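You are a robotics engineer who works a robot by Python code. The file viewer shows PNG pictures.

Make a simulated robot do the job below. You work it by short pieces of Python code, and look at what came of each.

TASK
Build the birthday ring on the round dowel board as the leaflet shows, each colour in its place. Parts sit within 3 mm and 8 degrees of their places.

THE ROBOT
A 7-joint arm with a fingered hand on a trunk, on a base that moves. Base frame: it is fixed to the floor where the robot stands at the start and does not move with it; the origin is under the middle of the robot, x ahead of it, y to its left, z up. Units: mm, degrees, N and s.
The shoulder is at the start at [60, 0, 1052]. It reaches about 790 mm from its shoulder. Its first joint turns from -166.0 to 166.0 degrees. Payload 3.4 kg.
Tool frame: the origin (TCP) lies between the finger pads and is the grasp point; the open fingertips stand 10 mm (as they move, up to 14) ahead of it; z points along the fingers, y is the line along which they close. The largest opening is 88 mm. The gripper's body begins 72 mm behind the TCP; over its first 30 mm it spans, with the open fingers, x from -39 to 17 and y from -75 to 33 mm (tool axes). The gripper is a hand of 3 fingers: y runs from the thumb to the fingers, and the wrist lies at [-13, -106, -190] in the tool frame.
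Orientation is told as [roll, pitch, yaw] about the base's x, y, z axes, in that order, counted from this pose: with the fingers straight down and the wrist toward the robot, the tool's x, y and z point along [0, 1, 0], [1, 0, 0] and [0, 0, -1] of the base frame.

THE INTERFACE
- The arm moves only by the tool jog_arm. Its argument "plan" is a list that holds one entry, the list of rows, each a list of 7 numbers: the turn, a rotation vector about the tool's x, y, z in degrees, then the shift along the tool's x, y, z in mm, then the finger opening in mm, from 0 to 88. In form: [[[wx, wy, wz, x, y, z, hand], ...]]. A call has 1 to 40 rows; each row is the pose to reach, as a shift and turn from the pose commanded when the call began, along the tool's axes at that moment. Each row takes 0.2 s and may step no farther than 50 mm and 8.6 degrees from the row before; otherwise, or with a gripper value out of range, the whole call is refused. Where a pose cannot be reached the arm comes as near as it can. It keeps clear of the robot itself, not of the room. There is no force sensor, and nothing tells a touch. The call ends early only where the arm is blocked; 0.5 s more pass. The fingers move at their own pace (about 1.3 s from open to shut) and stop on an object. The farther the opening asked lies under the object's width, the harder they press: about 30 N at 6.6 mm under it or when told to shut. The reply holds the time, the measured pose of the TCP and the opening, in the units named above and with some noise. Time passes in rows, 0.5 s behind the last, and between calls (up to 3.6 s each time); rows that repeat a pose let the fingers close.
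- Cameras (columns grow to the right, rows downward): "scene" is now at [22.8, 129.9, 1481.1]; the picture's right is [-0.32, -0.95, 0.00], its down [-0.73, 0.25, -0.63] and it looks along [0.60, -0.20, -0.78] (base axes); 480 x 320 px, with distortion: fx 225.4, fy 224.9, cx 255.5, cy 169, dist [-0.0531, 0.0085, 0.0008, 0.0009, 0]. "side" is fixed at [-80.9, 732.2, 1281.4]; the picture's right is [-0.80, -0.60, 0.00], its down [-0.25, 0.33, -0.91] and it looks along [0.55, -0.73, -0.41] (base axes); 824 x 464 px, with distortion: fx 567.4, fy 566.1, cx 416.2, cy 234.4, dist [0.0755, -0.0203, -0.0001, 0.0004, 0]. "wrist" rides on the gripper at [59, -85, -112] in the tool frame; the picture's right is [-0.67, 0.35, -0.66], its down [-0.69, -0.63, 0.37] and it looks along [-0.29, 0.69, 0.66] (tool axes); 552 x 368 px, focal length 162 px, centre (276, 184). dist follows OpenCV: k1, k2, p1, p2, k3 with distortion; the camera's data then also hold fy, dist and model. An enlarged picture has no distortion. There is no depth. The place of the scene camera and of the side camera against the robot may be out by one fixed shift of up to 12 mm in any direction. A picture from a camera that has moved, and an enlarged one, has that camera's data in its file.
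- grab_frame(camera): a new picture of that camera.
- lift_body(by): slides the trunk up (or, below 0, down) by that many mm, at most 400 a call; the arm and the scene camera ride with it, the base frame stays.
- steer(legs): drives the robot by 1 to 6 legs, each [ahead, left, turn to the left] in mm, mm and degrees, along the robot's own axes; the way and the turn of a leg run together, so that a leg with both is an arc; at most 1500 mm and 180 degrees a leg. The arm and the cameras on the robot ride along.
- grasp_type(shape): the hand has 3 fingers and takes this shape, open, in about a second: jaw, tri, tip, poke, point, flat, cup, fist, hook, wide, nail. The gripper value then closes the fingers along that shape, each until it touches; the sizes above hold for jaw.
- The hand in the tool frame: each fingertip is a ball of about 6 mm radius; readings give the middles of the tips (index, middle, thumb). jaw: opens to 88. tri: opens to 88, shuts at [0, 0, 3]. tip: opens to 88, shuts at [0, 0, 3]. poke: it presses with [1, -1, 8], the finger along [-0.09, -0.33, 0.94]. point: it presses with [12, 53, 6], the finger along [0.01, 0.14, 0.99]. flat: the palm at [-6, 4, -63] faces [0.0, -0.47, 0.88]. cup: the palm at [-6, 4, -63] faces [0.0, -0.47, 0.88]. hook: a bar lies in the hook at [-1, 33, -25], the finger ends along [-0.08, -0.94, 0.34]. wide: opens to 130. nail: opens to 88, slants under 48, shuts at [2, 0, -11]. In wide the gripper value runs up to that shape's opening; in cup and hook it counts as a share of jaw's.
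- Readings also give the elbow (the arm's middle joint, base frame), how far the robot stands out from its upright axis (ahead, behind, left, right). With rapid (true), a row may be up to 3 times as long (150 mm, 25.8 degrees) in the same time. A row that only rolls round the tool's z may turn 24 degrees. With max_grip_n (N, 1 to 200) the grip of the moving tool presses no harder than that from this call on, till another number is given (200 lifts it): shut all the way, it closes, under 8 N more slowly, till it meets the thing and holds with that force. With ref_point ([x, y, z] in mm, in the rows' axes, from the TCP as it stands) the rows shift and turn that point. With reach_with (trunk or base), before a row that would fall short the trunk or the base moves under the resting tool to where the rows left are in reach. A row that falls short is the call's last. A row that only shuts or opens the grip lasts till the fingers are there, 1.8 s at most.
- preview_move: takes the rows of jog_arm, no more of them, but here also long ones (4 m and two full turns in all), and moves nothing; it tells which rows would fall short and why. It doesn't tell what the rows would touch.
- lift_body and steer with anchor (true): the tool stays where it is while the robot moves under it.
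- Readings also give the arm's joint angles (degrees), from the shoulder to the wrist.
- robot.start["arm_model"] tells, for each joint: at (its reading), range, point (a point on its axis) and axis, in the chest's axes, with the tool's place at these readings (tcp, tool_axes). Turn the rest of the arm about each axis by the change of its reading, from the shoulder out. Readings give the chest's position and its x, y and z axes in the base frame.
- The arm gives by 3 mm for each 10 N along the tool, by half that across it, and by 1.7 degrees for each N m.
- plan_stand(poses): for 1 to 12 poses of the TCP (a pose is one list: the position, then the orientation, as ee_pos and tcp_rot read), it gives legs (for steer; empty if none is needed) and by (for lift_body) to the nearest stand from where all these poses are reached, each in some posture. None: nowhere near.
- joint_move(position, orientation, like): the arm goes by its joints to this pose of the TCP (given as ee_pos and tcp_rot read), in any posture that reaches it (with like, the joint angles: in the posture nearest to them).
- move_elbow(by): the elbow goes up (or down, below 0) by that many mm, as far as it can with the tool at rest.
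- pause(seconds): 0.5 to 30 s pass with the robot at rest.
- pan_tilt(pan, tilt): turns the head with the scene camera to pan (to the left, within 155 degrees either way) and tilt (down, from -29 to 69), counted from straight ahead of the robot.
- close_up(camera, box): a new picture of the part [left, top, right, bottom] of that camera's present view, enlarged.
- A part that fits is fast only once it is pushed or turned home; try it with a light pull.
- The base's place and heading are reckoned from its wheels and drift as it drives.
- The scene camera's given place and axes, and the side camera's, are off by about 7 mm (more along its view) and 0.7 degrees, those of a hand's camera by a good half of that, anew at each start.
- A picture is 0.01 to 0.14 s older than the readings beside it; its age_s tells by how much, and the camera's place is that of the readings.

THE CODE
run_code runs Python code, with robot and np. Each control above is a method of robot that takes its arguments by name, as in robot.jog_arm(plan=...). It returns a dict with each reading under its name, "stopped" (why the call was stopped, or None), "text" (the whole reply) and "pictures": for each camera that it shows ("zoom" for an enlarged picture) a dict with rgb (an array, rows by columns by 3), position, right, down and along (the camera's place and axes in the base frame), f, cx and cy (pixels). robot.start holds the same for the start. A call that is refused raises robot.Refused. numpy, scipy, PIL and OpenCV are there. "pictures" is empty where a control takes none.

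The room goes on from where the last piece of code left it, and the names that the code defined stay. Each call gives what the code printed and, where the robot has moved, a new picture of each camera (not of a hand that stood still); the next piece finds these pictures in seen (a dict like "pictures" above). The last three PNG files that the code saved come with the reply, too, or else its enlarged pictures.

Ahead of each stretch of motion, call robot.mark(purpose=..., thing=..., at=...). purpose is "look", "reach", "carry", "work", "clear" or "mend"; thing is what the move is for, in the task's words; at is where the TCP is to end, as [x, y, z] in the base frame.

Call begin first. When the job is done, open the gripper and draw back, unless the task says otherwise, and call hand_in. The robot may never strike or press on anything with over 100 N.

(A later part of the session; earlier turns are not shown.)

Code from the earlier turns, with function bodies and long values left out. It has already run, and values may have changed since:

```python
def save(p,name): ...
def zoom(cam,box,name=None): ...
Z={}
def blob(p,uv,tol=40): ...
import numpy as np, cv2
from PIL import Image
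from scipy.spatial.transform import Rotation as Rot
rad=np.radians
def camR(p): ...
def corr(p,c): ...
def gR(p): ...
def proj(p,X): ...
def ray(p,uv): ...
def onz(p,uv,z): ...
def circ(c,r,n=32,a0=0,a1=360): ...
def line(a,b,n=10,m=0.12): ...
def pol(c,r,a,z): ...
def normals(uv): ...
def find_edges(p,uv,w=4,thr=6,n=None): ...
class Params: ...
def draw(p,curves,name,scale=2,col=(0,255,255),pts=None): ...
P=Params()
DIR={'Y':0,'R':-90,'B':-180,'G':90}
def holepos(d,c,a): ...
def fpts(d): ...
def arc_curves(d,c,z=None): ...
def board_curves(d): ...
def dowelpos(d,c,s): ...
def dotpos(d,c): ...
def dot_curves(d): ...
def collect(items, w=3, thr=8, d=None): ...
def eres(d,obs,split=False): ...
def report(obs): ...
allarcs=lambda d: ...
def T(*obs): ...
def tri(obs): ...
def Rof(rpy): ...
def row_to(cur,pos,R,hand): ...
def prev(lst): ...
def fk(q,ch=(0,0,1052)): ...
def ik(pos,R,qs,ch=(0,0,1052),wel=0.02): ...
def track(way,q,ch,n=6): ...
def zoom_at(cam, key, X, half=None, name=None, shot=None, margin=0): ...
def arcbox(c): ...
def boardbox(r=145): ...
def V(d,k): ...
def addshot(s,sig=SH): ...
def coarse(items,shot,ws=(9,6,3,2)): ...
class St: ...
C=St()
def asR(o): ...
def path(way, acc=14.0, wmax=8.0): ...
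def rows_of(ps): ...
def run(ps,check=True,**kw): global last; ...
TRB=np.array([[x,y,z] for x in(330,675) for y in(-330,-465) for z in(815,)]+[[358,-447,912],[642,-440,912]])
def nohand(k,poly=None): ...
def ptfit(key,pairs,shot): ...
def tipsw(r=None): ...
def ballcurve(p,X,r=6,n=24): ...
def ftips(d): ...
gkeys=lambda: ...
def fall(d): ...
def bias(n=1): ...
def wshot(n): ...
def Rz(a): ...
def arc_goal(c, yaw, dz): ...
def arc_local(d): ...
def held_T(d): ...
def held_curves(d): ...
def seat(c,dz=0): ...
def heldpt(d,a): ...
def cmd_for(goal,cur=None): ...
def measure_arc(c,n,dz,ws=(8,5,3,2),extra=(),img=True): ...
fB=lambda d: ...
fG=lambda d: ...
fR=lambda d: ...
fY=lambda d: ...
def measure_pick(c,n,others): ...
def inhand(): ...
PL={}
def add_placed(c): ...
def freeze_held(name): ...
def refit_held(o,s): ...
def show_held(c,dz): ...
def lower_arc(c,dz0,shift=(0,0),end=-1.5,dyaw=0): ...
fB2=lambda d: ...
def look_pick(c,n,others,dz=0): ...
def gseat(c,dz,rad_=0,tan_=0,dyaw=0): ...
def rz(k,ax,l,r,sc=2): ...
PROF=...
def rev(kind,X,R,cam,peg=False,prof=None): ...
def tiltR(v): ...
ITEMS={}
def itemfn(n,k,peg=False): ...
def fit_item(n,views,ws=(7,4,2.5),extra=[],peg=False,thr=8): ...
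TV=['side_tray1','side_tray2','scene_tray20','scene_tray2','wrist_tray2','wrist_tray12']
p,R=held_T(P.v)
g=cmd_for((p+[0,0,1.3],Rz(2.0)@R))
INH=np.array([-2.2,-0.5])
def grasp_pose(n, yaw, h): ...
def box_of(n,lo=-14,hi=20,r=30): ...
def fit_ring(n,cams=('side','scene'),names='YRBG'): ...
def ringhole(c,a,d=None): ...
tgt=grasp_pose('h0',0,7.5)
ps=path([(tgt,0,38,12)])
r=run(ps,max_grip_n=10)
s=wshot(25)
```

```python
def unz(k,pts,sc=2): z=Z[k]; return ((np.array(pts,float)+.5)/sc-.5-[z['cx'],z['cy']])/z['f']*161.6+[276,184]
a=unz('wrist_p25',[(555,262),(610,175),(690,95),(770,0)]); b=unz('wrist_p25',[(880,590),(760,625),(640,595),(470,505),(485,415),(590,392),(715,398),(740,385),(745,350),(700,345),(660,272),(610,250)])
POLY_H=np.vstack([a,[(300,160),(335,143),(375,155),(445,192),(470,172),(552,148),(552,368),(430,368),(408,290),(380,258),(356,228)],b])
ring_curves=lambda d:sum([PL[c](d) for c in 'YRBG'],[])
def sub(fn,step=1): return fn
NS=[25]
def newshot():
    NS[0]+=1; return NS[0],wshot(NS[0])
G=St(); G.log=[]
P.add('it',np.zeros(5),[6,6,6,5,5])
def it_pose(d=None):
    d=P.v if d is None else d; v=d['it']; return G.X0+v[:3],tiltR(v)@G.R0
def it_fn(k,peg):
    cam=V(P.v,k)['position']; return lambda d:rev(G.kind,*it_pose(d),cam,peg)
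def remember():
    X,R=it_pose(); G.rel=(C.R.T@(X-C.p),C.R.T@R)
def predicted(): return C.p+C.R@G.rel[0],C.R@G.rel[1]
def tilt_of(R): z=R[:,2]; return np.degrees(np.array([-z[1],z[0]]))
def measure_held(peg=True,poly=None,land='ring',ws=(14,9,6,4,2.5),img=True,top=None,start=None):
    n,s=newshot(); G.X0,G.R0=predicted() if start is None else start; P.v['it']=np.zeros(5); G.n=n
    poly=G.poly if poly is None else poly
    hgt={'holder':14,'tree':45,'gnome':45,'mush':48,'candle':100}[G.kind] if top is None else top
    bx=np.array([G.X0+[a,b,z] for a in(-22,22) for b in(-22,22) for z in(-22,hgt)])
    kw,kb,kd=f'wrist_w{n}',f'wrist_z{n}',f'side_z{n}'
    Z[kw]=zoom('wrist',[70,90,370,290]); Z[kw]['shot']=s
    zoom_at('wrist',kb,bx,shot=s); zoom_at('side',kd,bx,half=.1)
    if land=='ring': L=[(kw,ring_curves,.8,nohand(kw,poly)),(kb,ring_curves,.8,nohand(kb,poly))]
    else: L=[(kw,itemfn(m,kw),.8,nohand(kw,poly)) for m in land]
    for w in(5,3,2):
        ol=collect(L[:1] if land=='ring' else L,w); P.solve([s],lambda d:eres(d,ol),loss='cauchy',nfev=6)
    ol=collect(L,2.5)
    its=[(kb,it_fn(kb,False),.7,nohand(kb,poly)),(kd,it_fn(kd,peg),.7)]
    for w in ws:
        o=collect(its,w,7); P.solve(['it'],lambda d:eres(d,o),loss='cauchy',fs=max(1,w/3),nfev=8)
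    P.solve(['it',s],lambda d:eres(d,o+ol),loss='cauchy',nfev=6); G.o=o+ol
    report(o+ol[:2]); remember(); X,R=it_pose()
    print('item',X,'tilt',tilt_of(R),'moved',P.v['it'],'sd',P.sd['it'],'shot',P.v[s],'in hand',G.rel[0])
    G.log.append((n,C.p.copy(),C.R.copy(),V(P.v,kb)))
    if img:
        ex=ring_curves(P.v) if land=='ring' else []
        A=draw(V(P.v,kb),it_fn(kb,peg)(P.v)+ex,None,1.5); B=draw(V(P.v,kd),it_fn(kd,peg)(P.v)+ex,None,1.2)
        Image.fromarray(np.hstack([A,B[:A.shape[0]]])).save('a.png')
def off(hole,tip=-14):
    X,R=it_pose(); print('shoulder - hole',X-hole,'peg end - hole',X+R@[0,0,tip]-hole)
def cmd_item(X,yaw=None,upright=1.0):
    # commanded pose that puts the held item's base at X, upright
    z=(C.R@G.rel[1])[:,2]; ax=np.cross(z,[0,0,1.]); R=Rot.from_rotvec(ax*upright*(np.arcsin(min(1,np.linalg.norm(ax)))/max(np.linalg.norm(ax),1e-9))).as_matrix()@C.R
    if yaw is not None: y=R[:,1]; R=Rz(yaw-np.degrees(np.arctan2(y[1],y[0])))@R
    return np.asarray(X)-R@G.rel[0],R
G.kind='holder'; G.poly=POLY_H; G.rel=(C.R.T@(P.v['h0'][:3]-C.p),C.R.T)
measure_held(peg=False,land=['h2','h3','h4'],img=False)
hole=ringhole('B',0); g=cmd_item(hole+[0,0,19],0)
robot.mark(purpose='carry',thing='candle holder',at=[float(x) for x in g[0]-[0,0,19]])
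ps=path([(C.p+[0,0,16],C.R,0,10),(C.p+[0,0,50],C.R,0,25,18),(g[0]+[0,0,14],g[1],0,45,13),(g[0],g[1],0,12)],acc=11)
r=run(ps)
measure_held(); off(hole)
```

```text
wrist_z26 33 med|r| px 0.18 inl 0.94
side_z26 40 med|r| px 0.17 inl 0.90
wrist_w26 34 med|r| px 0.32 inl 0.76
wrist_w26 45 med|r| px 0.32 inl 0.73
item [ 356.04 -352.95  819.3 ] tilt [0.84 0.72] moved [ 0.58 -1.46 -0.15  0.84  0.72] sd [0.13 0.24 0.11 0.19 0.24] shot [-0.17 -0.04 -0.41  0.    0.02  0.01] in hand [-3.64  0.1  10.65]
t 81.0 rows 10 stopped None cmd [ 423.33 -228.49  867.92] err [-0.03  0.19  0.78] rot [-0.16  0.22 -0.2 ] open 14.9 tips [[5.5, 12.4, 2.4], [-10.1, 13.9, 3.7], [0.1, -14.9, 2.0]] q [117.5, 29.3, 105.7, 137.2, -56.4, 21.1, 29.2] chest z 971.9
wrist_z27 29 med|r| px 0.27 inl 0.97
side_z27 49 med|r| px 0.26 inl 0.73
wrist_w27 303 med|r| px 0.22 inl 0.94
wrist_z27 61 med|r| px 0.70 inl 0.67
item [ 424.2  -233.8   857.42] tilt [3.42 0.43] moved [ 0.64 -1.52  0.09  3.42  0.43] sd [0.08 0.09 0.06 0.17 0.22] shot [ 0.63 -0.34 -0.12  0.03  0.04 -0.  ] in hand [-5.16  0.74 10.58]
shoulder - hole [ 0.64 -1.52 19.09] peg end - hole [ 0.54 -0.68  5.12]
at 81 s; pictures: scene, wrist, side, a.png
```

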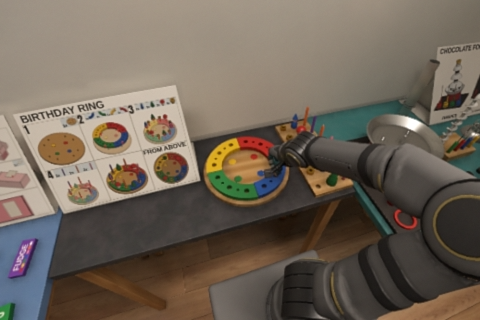

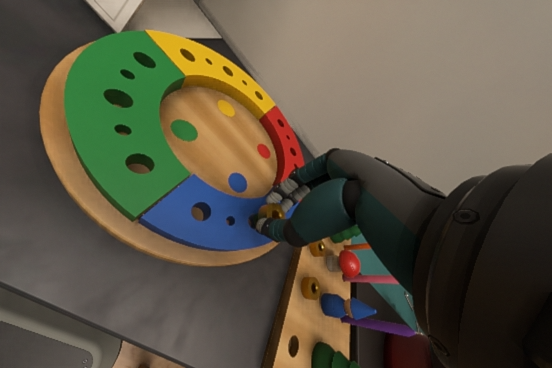

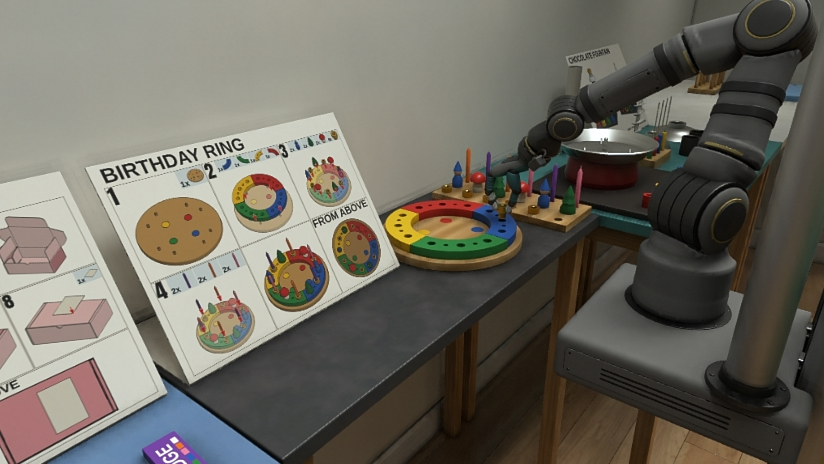

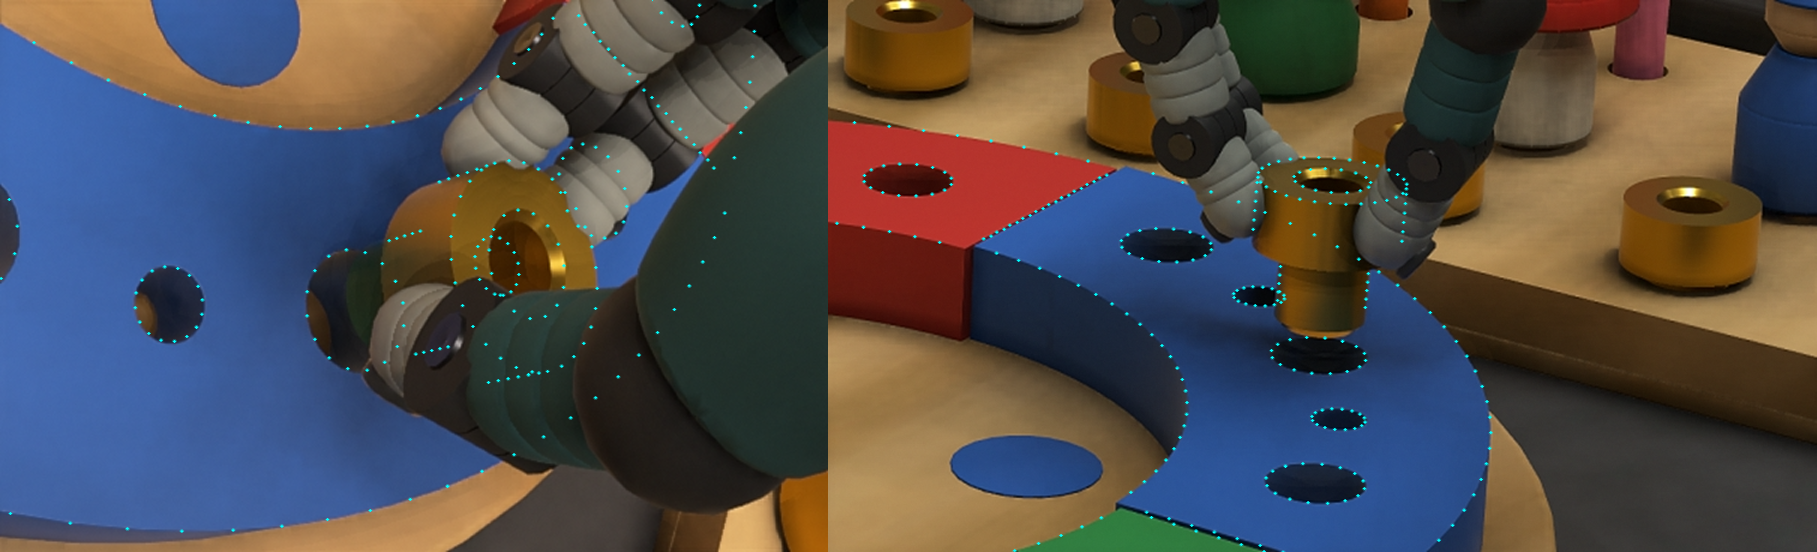

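```python
X,R=it_pose()
zoom_at('side','side_tmp',[X+[0,0,14],X-[0,0,24]],half=.05,margin=2)
p=V(P.v,'side_tmp')
tp=dict(seg=[(12.5,1,12.5,12),(7.4,-11.5,7.4,-2)],circ=[(12.5,12,'all'),(12.5,0,'front'),(7.4,-12,'front'),(5.4,-14,'front')])
draw(p,rev('holder',X,R,p['position'],False,tp)+ring_curves(P.v),'a.png')
zoom_at('wrist','wrist_tmp',[X+[0,0,14],X-[0,0,24]],half=.12,margin=8,shot='wrist_s27'); p=V(P.v,'wrist_tmp')
draw(p,rev('holder',X,R,p['position'],False,tp)+ring_curves(P.v),'b.png');
```

```text
at 81 s; pictures: a.png, b.png
```

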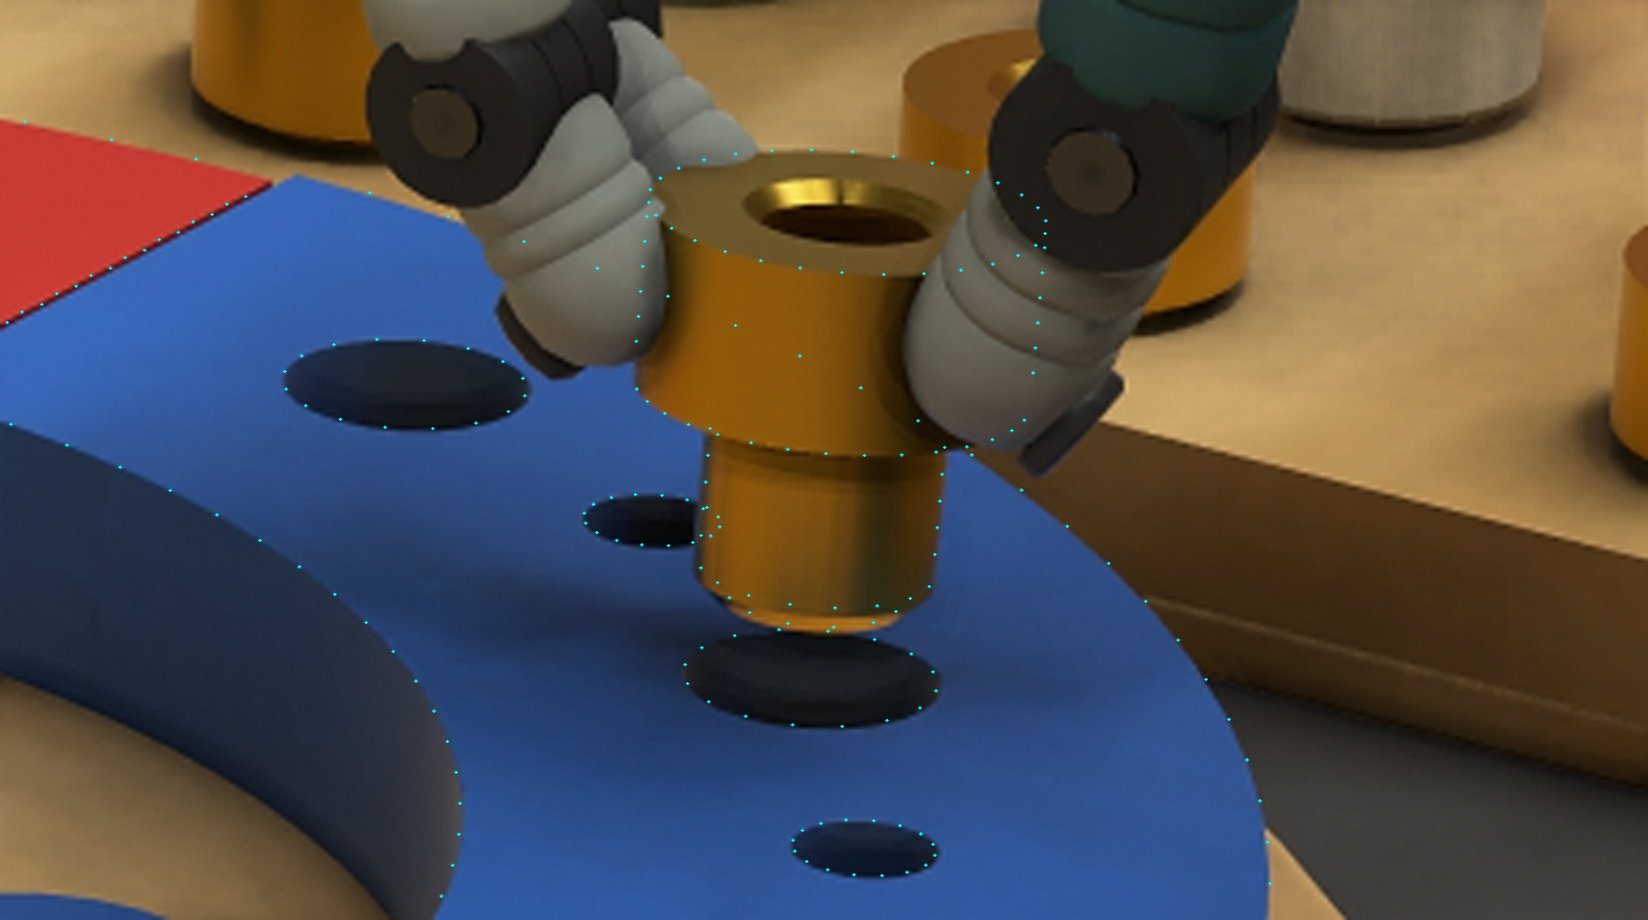

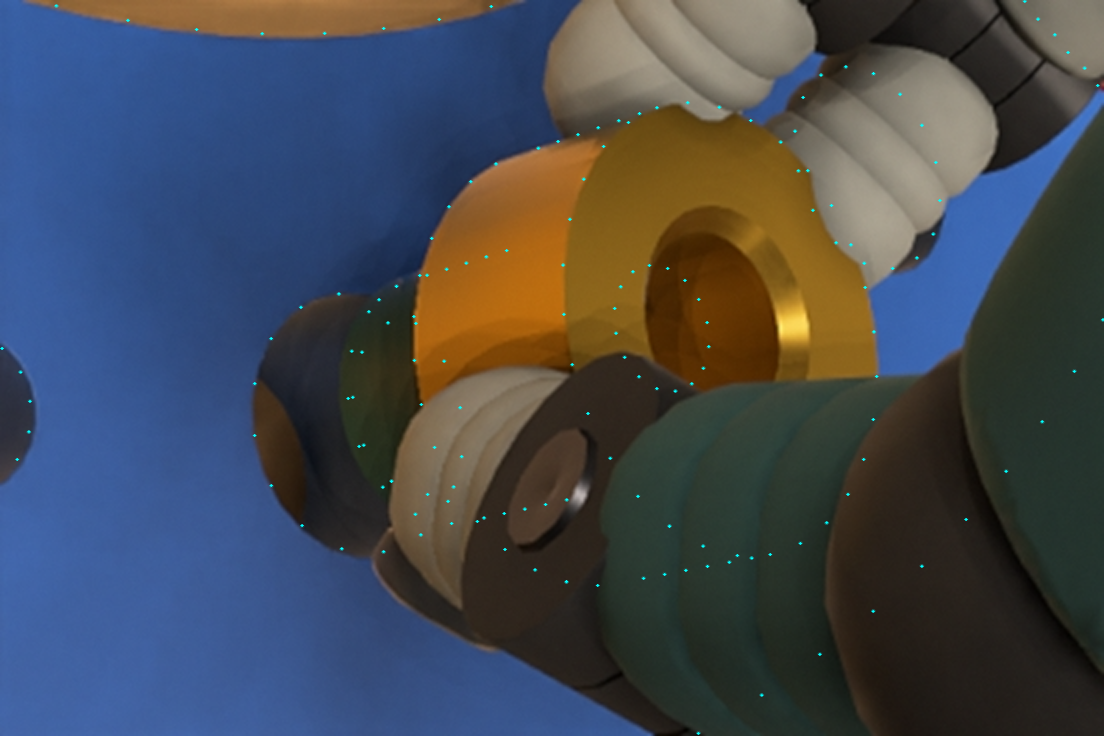

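```python
for k in('holder','tree','gnome','mush'): PROF[k]['peg']=(7.5,-12.8)
PROF['holder']['circ']=[(12.5,12,'all'),(6.45,12,'all'),(12.5,0,'front')]
def insert(hole,zs=(17,14,10,5,-0.7),hand=0.):
    return run([(*cmd_item(hole+[0,0,z]),hand) for z in zs])
r=insert(hole)
measure_held(peg=False,start=(hole,np.eye(3))); off(hole)
```

```text
t 82.3 rows 5 stopped None cmd [ 422.61 -226.36  847.78] err [0.89 0.16 0.72] rot [-0.04 -0.15 -0.16] open 15.6 tips [[5.5, 12.4, 2.4], [-8.6, 14.0, 3.0], [0.1, -14.9, 2.0]] q [118.2, 19.1, 105.0, 140.0, -59.5, 12.3, 35.5] chest z 971.9
wrist_z28 38 med|r| px 0.25 inl 0.87
side_z28 49 med|r| px 0.15 inl 0.84
wrist_w28 249 med|r| px 0.25 inl 0.94
wrist_z28 49 med|r| px 0.68 inl 0.63
item [ 423.21 -232.47  838.53] tilt [-1.32 -0.16] moved [-0.35 -0.18  0.2  -1.32 -0.16] sd [0.09 0.08 0.05 0.19 0.27] shot [ 1.    0.42  0.59  0.03  0.04 -0.05] in hand [-5.41  0.41  9.7 ]
shoulder - hole [-0.35 -0.18  0.2 ] peg end - hole [ -0.31  -0.51 -13.8 ]
at 82 s; pictures: scene, wrist, side, a.png
```

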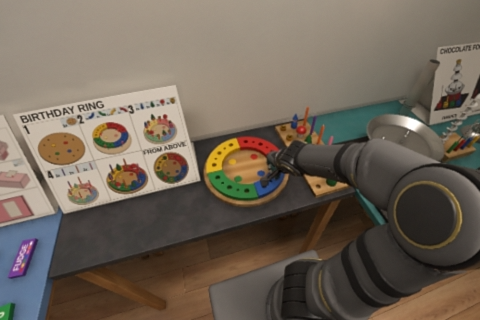

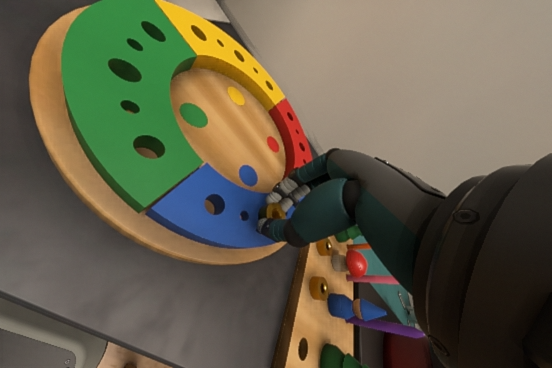

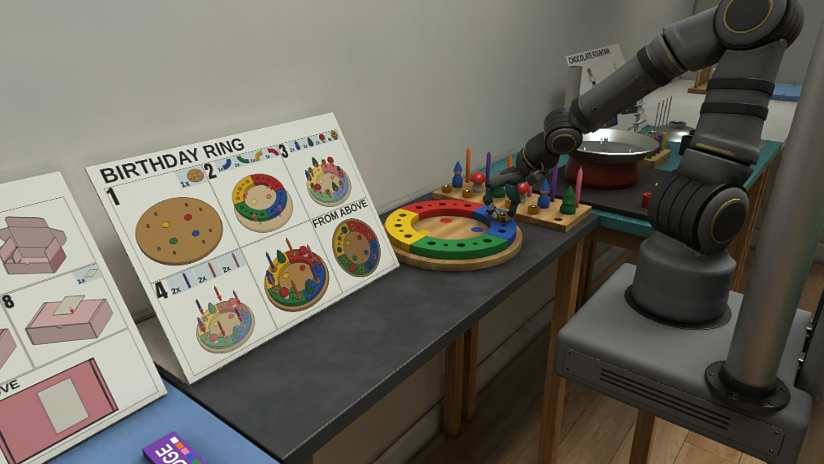

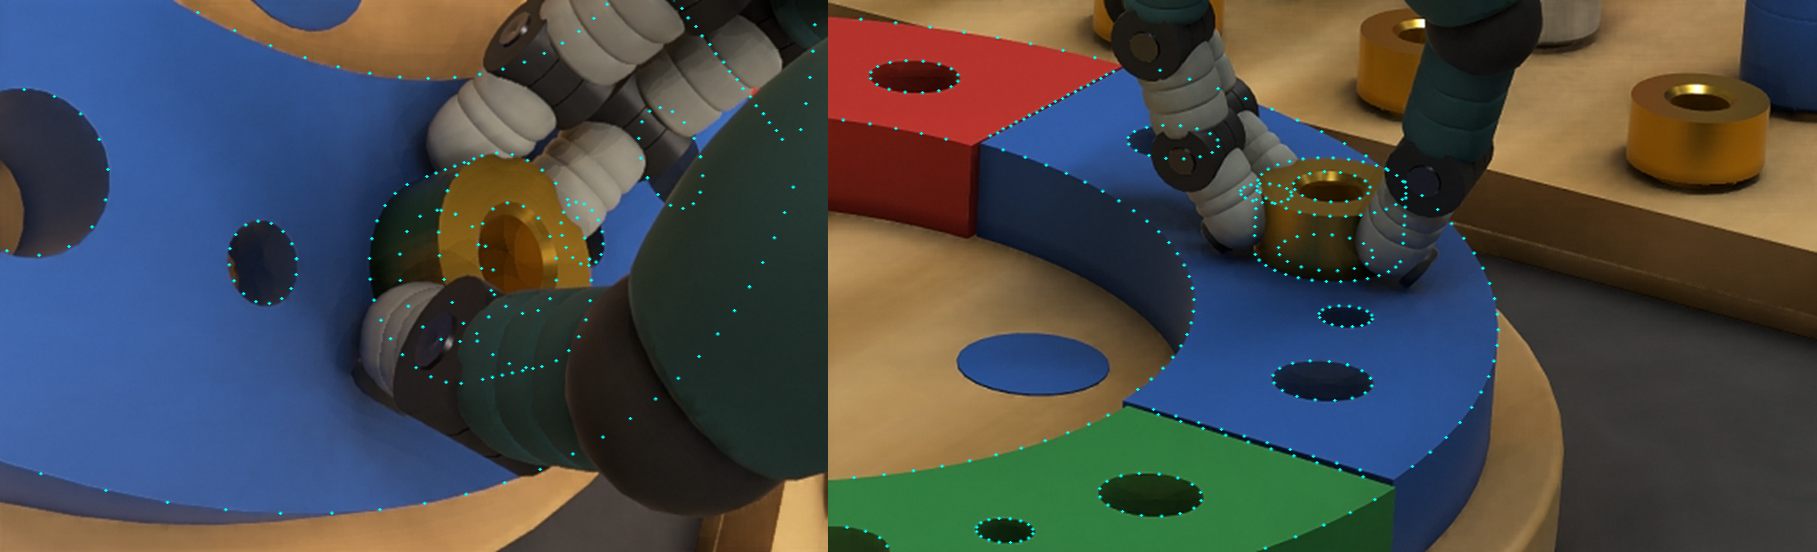

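```python
INH=np.array([-3.2,0.1])
PLACED={}
def let_go(opening,thing):
    robot.mark(purpose='clear',thing=thing,at=[float(x) for x in C.p+[0,0,20]])
    return run([(C.p,C.R,float(opening))])
def fetch_holder(n,yaw=0,up=24):
    tgt=grasp_pose(n,yaw,7.5)
    robot.mark(purpose='reach',thing='candle holder',at=[float(x) for x in tgt])
    ps=path([(C.p+[0,0,up+6],C.R,38,25,14),(tgt+[0,4,47],yaw,38,48,24),(tgt+[0,0,14],yaw,38,25,6),(tgt,yaw,38,11)])
    ps.append((ps[-1][0],ps[-1][1],0.))
    r=run(ps,max_grip_n=10)
    assert 11<r['opening']<24,r['opening']
    G.kind='holder'; G.poly=POLY_H; G.rel=(C.R.T@(P.v[n][:3]-C.p)+[-1.2,0.3,0],C.R.T)
def carry(hole,yaw,thing,lift=50,hover=19,first=16,via=None):
    g=cmd_item(hole+[0,0,hover],yaw)
    robot.mark(purpose='carry',thing=thing,at=[float(x) for x in g[0]-[0,0,hover]])
    zc=max(C.p[2]+lift,g[0][2]+14)
    way=[(C.p+[0,0,first],C.R,0,10),(np.r_[C.p[:2],zc],C.R,0,25,18)]+(via or [])+[(np.r_[g[0][:2],zc],g[1],0,45,min(18,zc-g[0][2]-1)),(g[0],g[1],0,14)]
    r=run(path(way,acc=11)); print('elbow',r['elbow'])
let_go(38,'candle holder'); PLACED['B0']=('holder',hole)
fetch_holder('h1')
hole=ringhole('G',30); carry(hole,33,'candle holder')
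measure_held(); off(hole)
```

```text
t 84.1 rows 1 stopped None cmd [ 422.61 -226.36  847.78] err [0.59 0.56 0.92] rot [-0.04  0.15 -0.16] open 44.1 tips [[4.3, 24.8, 2.9], [-9.9, 25.1, 3.5], [-0.1, -31.3, 2.9]] q [118.0, 19.1, 105.0, 139.9, -59.4, 12.5, 35.5] chest z 971.9
t 87.8 rows 9 stopped None cmd [ 413.1  -349.07  829.88] err [ 1.7  -0.93  0.92] rot [-0.1 -0.4 -0.1] open 18.8 tips [[4.0, 13.3, 2.7], [-8.8, 13.9, 3.2], [1.2, -15.9, 2.0]] q [114.4, 49.1, 85.1, 126.5, -61.1, 26.7, 5.9] chest z 970.7
t 90.6 rows 11 stopped None cmd [ 394.06 -126.19  867.83] err [ 0.34  0.49 -0.53] rot [-0.06 -0.28 -0.2 ] open 17.0 tips [[4.2, 11.8, 2.8], [-9.9, 13.6, 2.8], [1.2, -15.9, 2.0]] q [105.0, 47.8, 107.6, 140.7, -52.2, 30.6, 3.5] chest z 970.6
elbow [53.6, -341.0, 1153.6]
wrist_z29 34 med|r| px 0.27 inl 0.88
side_z29 59 med|r| px 0.19 inl 0.86
wrist_w29 301 med|r| px 0.25 inl 0.96
wrist_z29 40 med|r| px 0.52 inl 0.82
item [ 395.09 -127.64  856.55] tilt [0.86 1.79] moved [-1.69  2.03 -0.78  0.86  1.79] sd [0.05 0.06 0.04 0.16 0.16] shot [-1.06 -0.36  0.43 -0.01 -0.03  0.06] in hand [-1.77  0.07 11.28]
shoulder - hole [-1.69  2.03 18.22] peg end - hole [-2.13  2.24  4.23]
at 91 s; pictures: scene, wrist, side, a.png
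```

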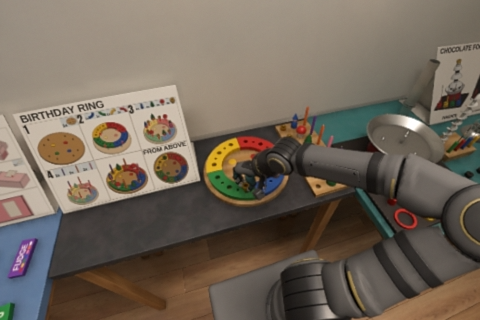

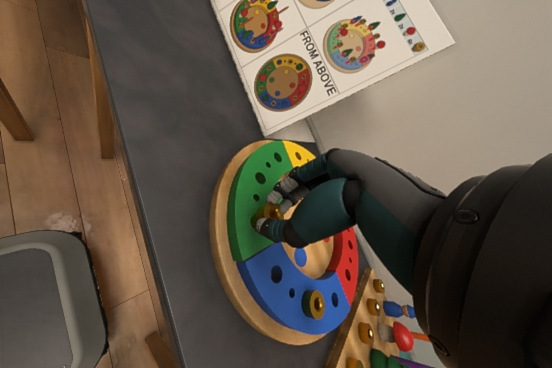

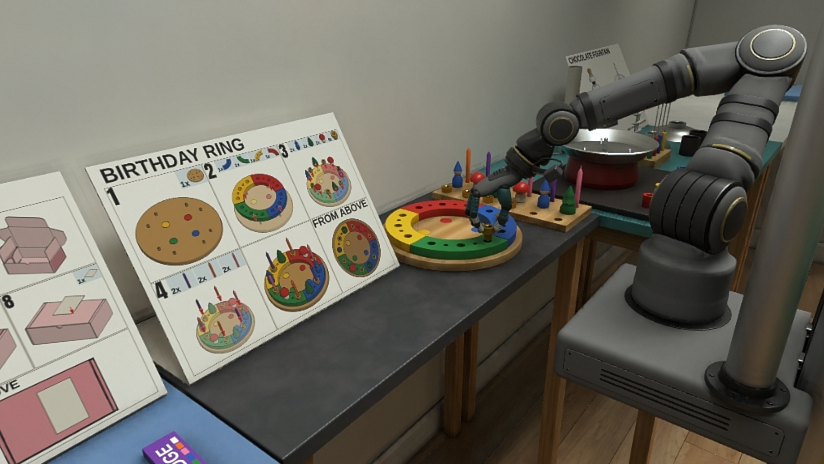

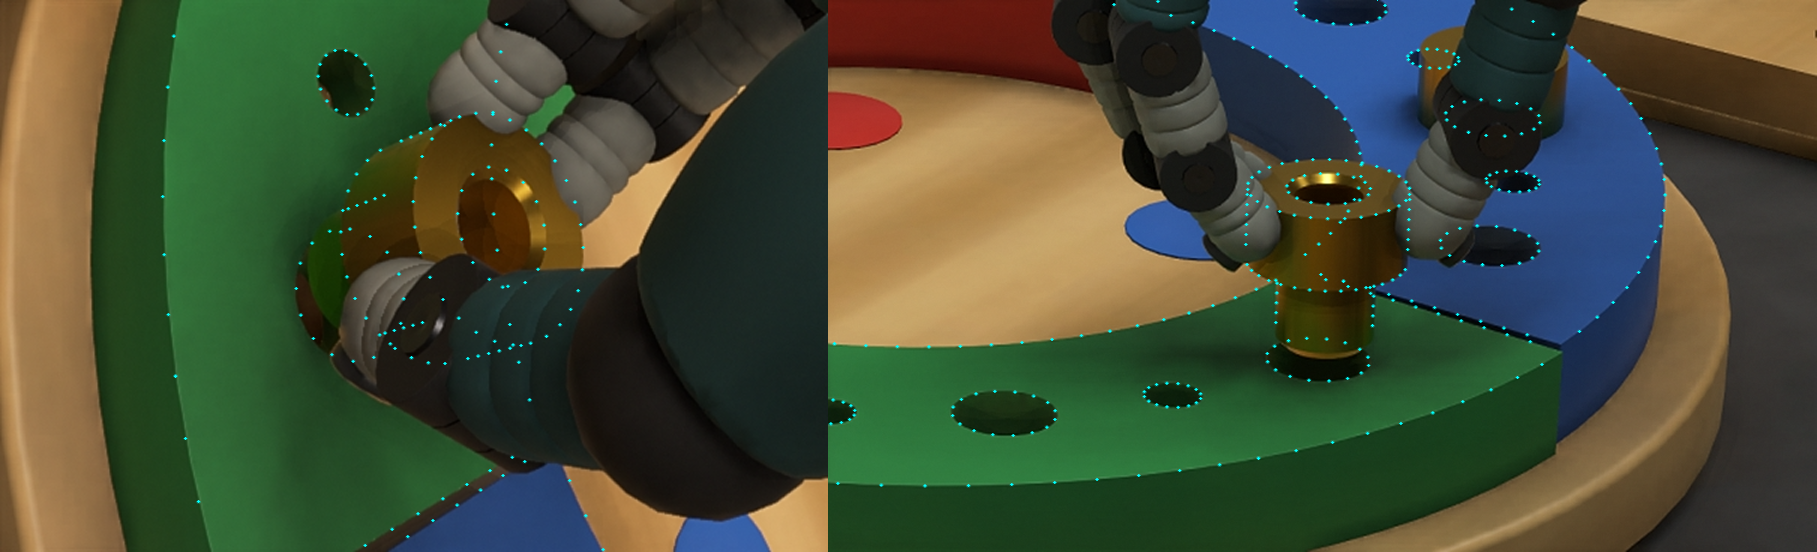

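```python
def seat_and_check(hole,zs=(17.5,15,11,5,-0.5),tol=1.6,img='b.png',**kw):
    insert(hole,zs)
    measure_held(peg=False,start=(hole,np.eye(3)),ws=(9,6,4,2.5),**kw); off(hole)
    Image.open('a.png').save(img)
    X,R=it_pose(); assert np.linalg.norm((X-hole)[:2])<tol and abs((X-hole)[2])<tol,'not seated'
seat_and_check(hole)
let_go(38,'candle holder'); PLACED['G30']=('holder',hole)
fetch_holder('h2')
hole=ringhole('G',-30); carry(hole,10,'candle holder')
measure_held(); off(hole)
```

```text
t 92.1 rows 5 stopped None cmd [ 395.4  -128.06  849.05] err [ 0.8  -0.14  0.65] rot [-0.05 -0.11  0.18] open 15.5 tips [[4.2, 11.8, 2.8], [-9.1, 12.5, 2.6], [0.0, -16.2, 3.2]] q [104.7, 45.1, 103.8, 142.8, -55.8, 24.6, 4.2] chest z 970.7
wrist_z30 35 med|r| px 0.28 inl 0.91
side_z30 48 med|r| px 0.15 inl 0.90
wrist_w30 290 med|r| px 0.23 inl 0.97
wrist_z30 15 med|r| px 0.74 inl 0.53
item [ 396.95 -130.99  838.57] tilt [ 0.87 -0.55] moved [ 0.17 -1.31  0.24  0.87 -0.55] sd [0.08 0.08 0.05 0.2  0.21] shot [ 0.16 -0.72 -0.51 -0.04 -0.03  0.07] in hand [-2.99 -0.48 10.57]
shoulder - hole [ 0.17 -1.31  0.24] peg end - hole [  0.31  -1.1  -13.76]
t 93.7 rows 1 stopped None cmd [ 395.4  -128.06  849.05] err [ 0.6  -1.24 -0.85] rot [-0.11 -0.02  0.28] open 38.1 tips [[6.0, 25.4, 2.5], [-8.9, 25.3, 3.5], [0.0, -25.8, 2.6]] q [104.8, 45.2, 103.7, 142.9, -55.8, 24.6, 4.1] chest z 970.6
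t 97.7 rows 12 stopped None cmd [ 469.24 -348.95  829.85] err [-0.44 -0.85  0.85] rot [0.1 0.  0.2] open 20.3 tips [[4.7, 15.3, 2.9], [-10.7, 15.4, 2.7], [0.6, -15.5, 2.1]] q [98.3, 49.1, 76.9, 115.2, -59.8, 27.5, 7.6] chest z 972.5
t 100.9 rows 13 stopped None cmd [471.88 -53.27 867.83] err [ 0.52 -0.13 -0.63] rot [ 0.12 -0.08  0.1 ] open 18.5 tips [[5.0, 14.2, 2.6], [-8.7, 15.1, 2.8], [0.6, -15.5, 2.1]] q [63.5, 14.7, 80.0, 126.7, -52.1, 19.5, 46.6] chest z 970.8
elbow [130.0, -202.0, 1220.8]
wrist_z31 34 med|r| px 0.40 inl 0.97
side_z31 59 med|r| px 0.26 inl 0.88
wrist_w31 154 med|r| px 0.25 inl 0.92
wrist_z31 43 med|r| px 0.91 inl 0.56
item [473.88 -55.85 857.02] tilt [2.85 0.98] moved [ 0.83  1.66 -0.31  2.85  0.98] sd [0.08 0.08 0.05 0.15 0.17] shot [-1.44 -0.16 -0.03 -0.07  0.06  0.03] in hand [-2.88  1.52 10.81]
shoulder - hole [ 0.83  1.66 18.69] peg end - hole [0.6  2.35 4.71]
at 101 s; pictures: scene, wrist, side, b.png, a.png
```

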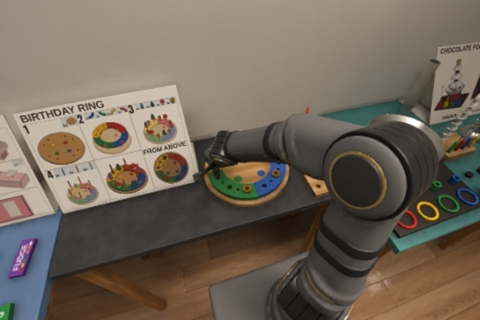

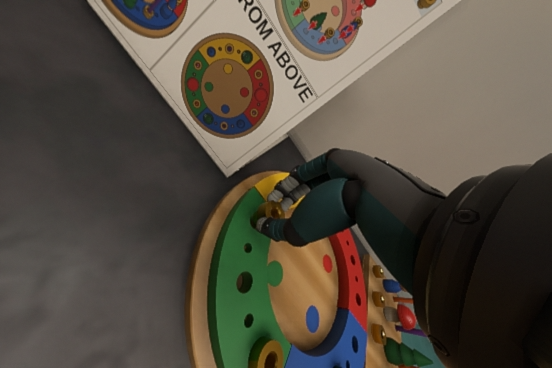

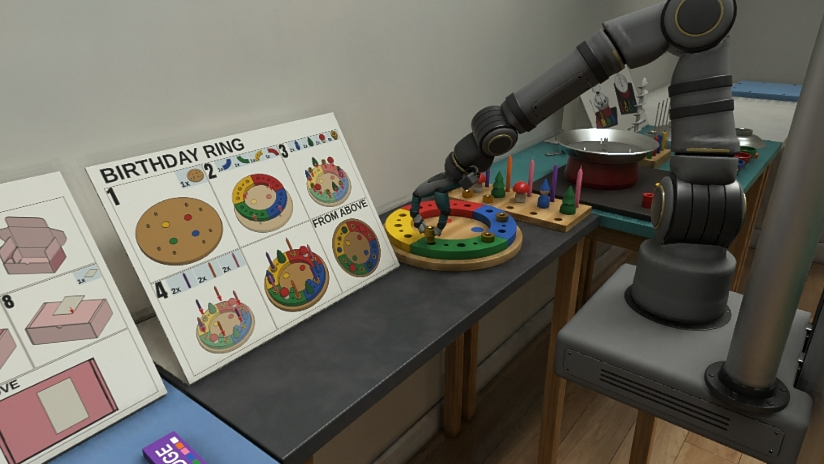

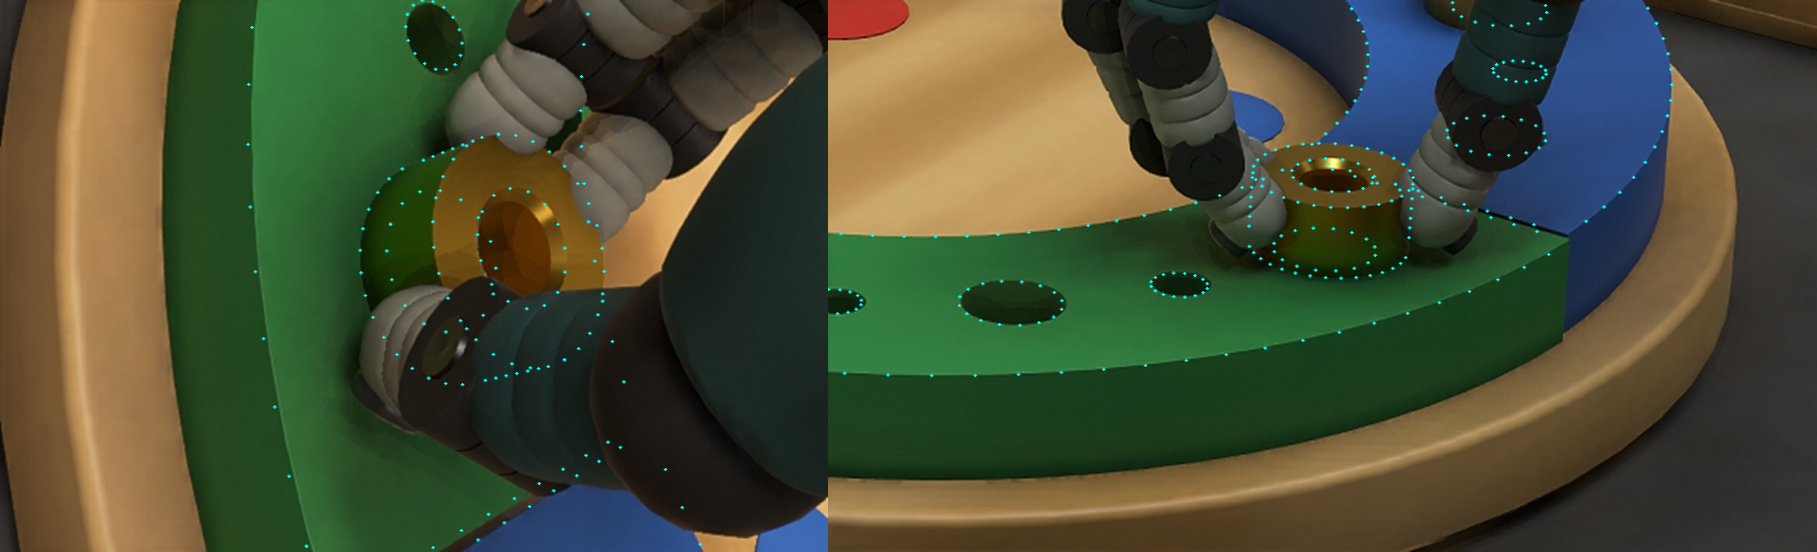

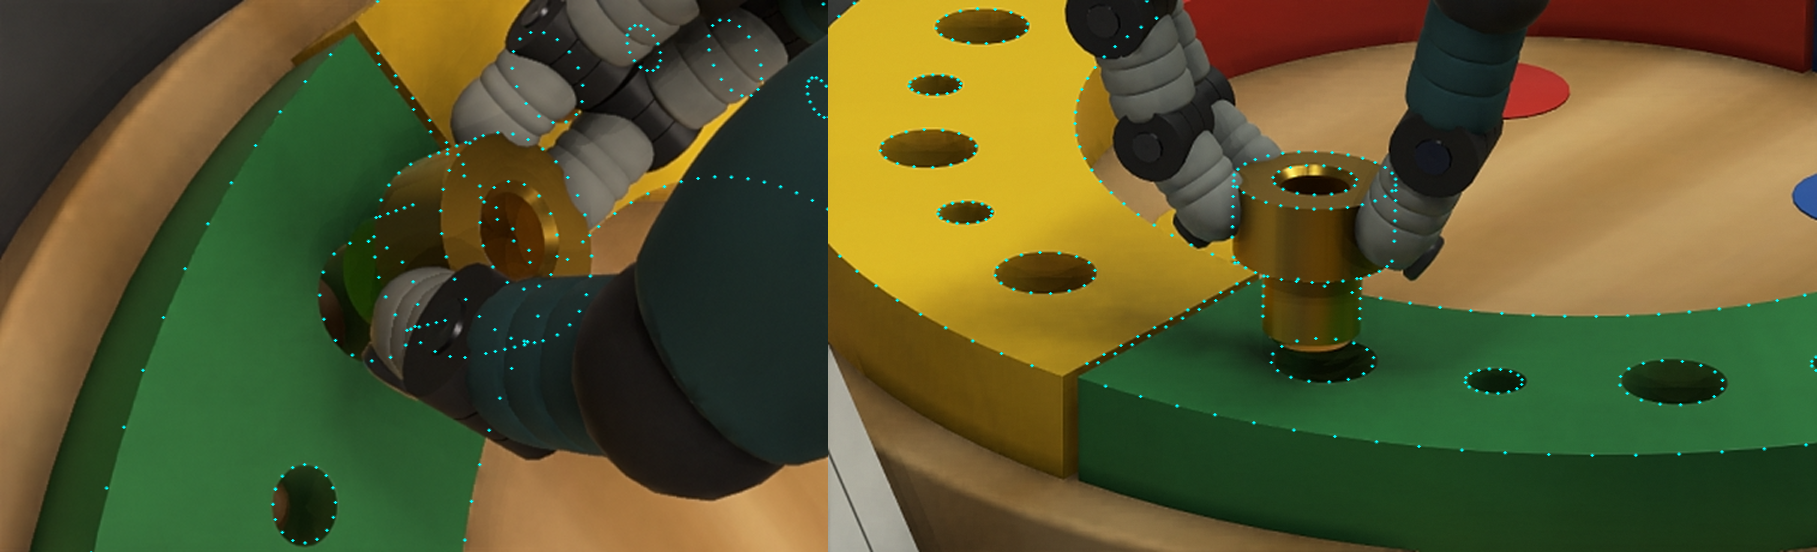

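```python
def refit_arc(c):
    n=G.n; kw,kb,kd=f'wrist_w{n}',f'wrist_z{n}',f'side_z{n}'; s=f'wrist_s{n}'
    kk=f'side_r{n}'; zoom_at('side',kk,np.vstack(PL[c](P.v)),margin=4)
    old=P.v['p'+c].copy(); P.prior['p'+c]=(old,np.array([.4,.4,.4]))
    o=collect([(kk,PL[c],.6)],3)
    P.solve(['p'+c,'it',s],lambda d:eres(d,o+G.o),loss='cauchy',nfev=6); remember(); print('arc',c,old,'->',P.v['p'+c])
refit_arc('G'); hole=ringhole('G',-30); off(hole)
seat_and_check(hole)
let_go(38,'candle holder'); PLACED['G-30']=('holder',hole)
fetch_holder('h3')
hole=ringhole('R',-30); carry(hole,5,'candle holder')
measure_held(); refit_arc('R'); hole=ringhole('R',-30); off(hole)
```

```text
arc G [-0.19 -0.07 -0.75] -> [-0.41 -0.49 -0.34]
shoulder - hole [ 1.3   1.57 18.62] peg end - hole [1.07 2.26 4.63]
t 102.3 rows 5 stopped None cmd [470.41 -54.31 848.53] err [0.19 1.11 0.27] rot [0.13 0.05 0.09] open 18.5 tips [[5.0, 14.2, 2.6], [-8.7, 15.1, 2.8], [0.6, -15.5, 2.1]] q [50.3, 12.8, 67.3, 128.3, -62.4, 17.7, 57.7] chest z 970.8
wrist_z32 36 med|r| px 0.24 inl 0.92
side_z32 51 med|r| px 0.21 inl 0.88
wrist_w32 137 med|r| px 0.20 inl 0.95
wrist_z32 33 med|r| px 0.55 inl 0.85
item [472.24 -57.33 838.22] tilt [-0.03 -0.08] moved [-0.4   0.25 -0.11 -0.03 -0.08] sd [0.09 0.07 0.05 0.19 0.26] shot [-0.01  0.77 -0.74 -0.02  0.03 -0.05] in hand [-2.76  1.2  10.47]
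shoulder - hole [-0.4   0.25 -0.11] peg end - hole [ -0.38   0.24 -14.11]
t 103.6 rows 1 stopped None cmd [470.41 -54.31 848.53] err [-0.01  1.21  0.37] rot [0.02 0.13 0.09] open 35.7 tips [[5.9, 23.6, 3.3], [-9.0, 23.4, 3.7], [-0.1, -25.1, 3.5]] q [50.3, 12.7, 67.3, 128.3, -62.4, 17.8, 57.7] chest z 970.8
t 107.8 rows 13 stopped None cmd [ 526.29 -347.99  829.84] err [ 2.31 -0.21  1.36] rot [0.  0.  0.1] open 19.3 tips [[5.4, 12.1, 4.0], [-10.5, 14.3, 3.6], [0.2, -17.9, 2.0]] q [82.2, 49.3, 67.8, 102.5, -54.9, 28.2, 6.3] chest z 971.9
t 110.0 rows 8 stopped None cmd [ 523.12 -255.24  867.83] err [ 1.48 -1.06 -1.13] rot [-0.03  0.3   0.1 ] open 17.0 tips [[5.9, 12.6, 2.3], [-9.6, 14.5, 2.7], [0.0, -16.2, 2.4]] q [80.7, 39.5, 75.1, 110.6, -51.5, 28.7, 13.3] chest z 972.1
elbow [132.8, -316.6, 1165.5]
wrist_z33 36 med|r| px 0.28 inl 0.86
side_z33 62 med|r| px 0.26 inl 0.77
wrist_w33 225 med|r| px 0.17 inl 0.93
wrist_z33 53 med|r| px 0.71 inl 0.74
item [ 524.09 -260.16  856.32] tilt [3.64 1.01] moved [ 0.2  -0.59 -1.01  3.65  1.01] sd [0.07 0.07 0.05 0.18 0.21] shot [-0.72  1.02  0.22 -0.04 -0.04 -0.04] in hand [-4.99  0.54 11.51]
arc R [-0.05  0.21 -0.77] -> [-0.1   0.24 -0.77]
shoulder - hole [ 0.21 -0.58 18.01] peg end - hole [-0.04  0.31  4.04]
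at 110 s; pictures: scene, wrist, side, b.png, a.png
```

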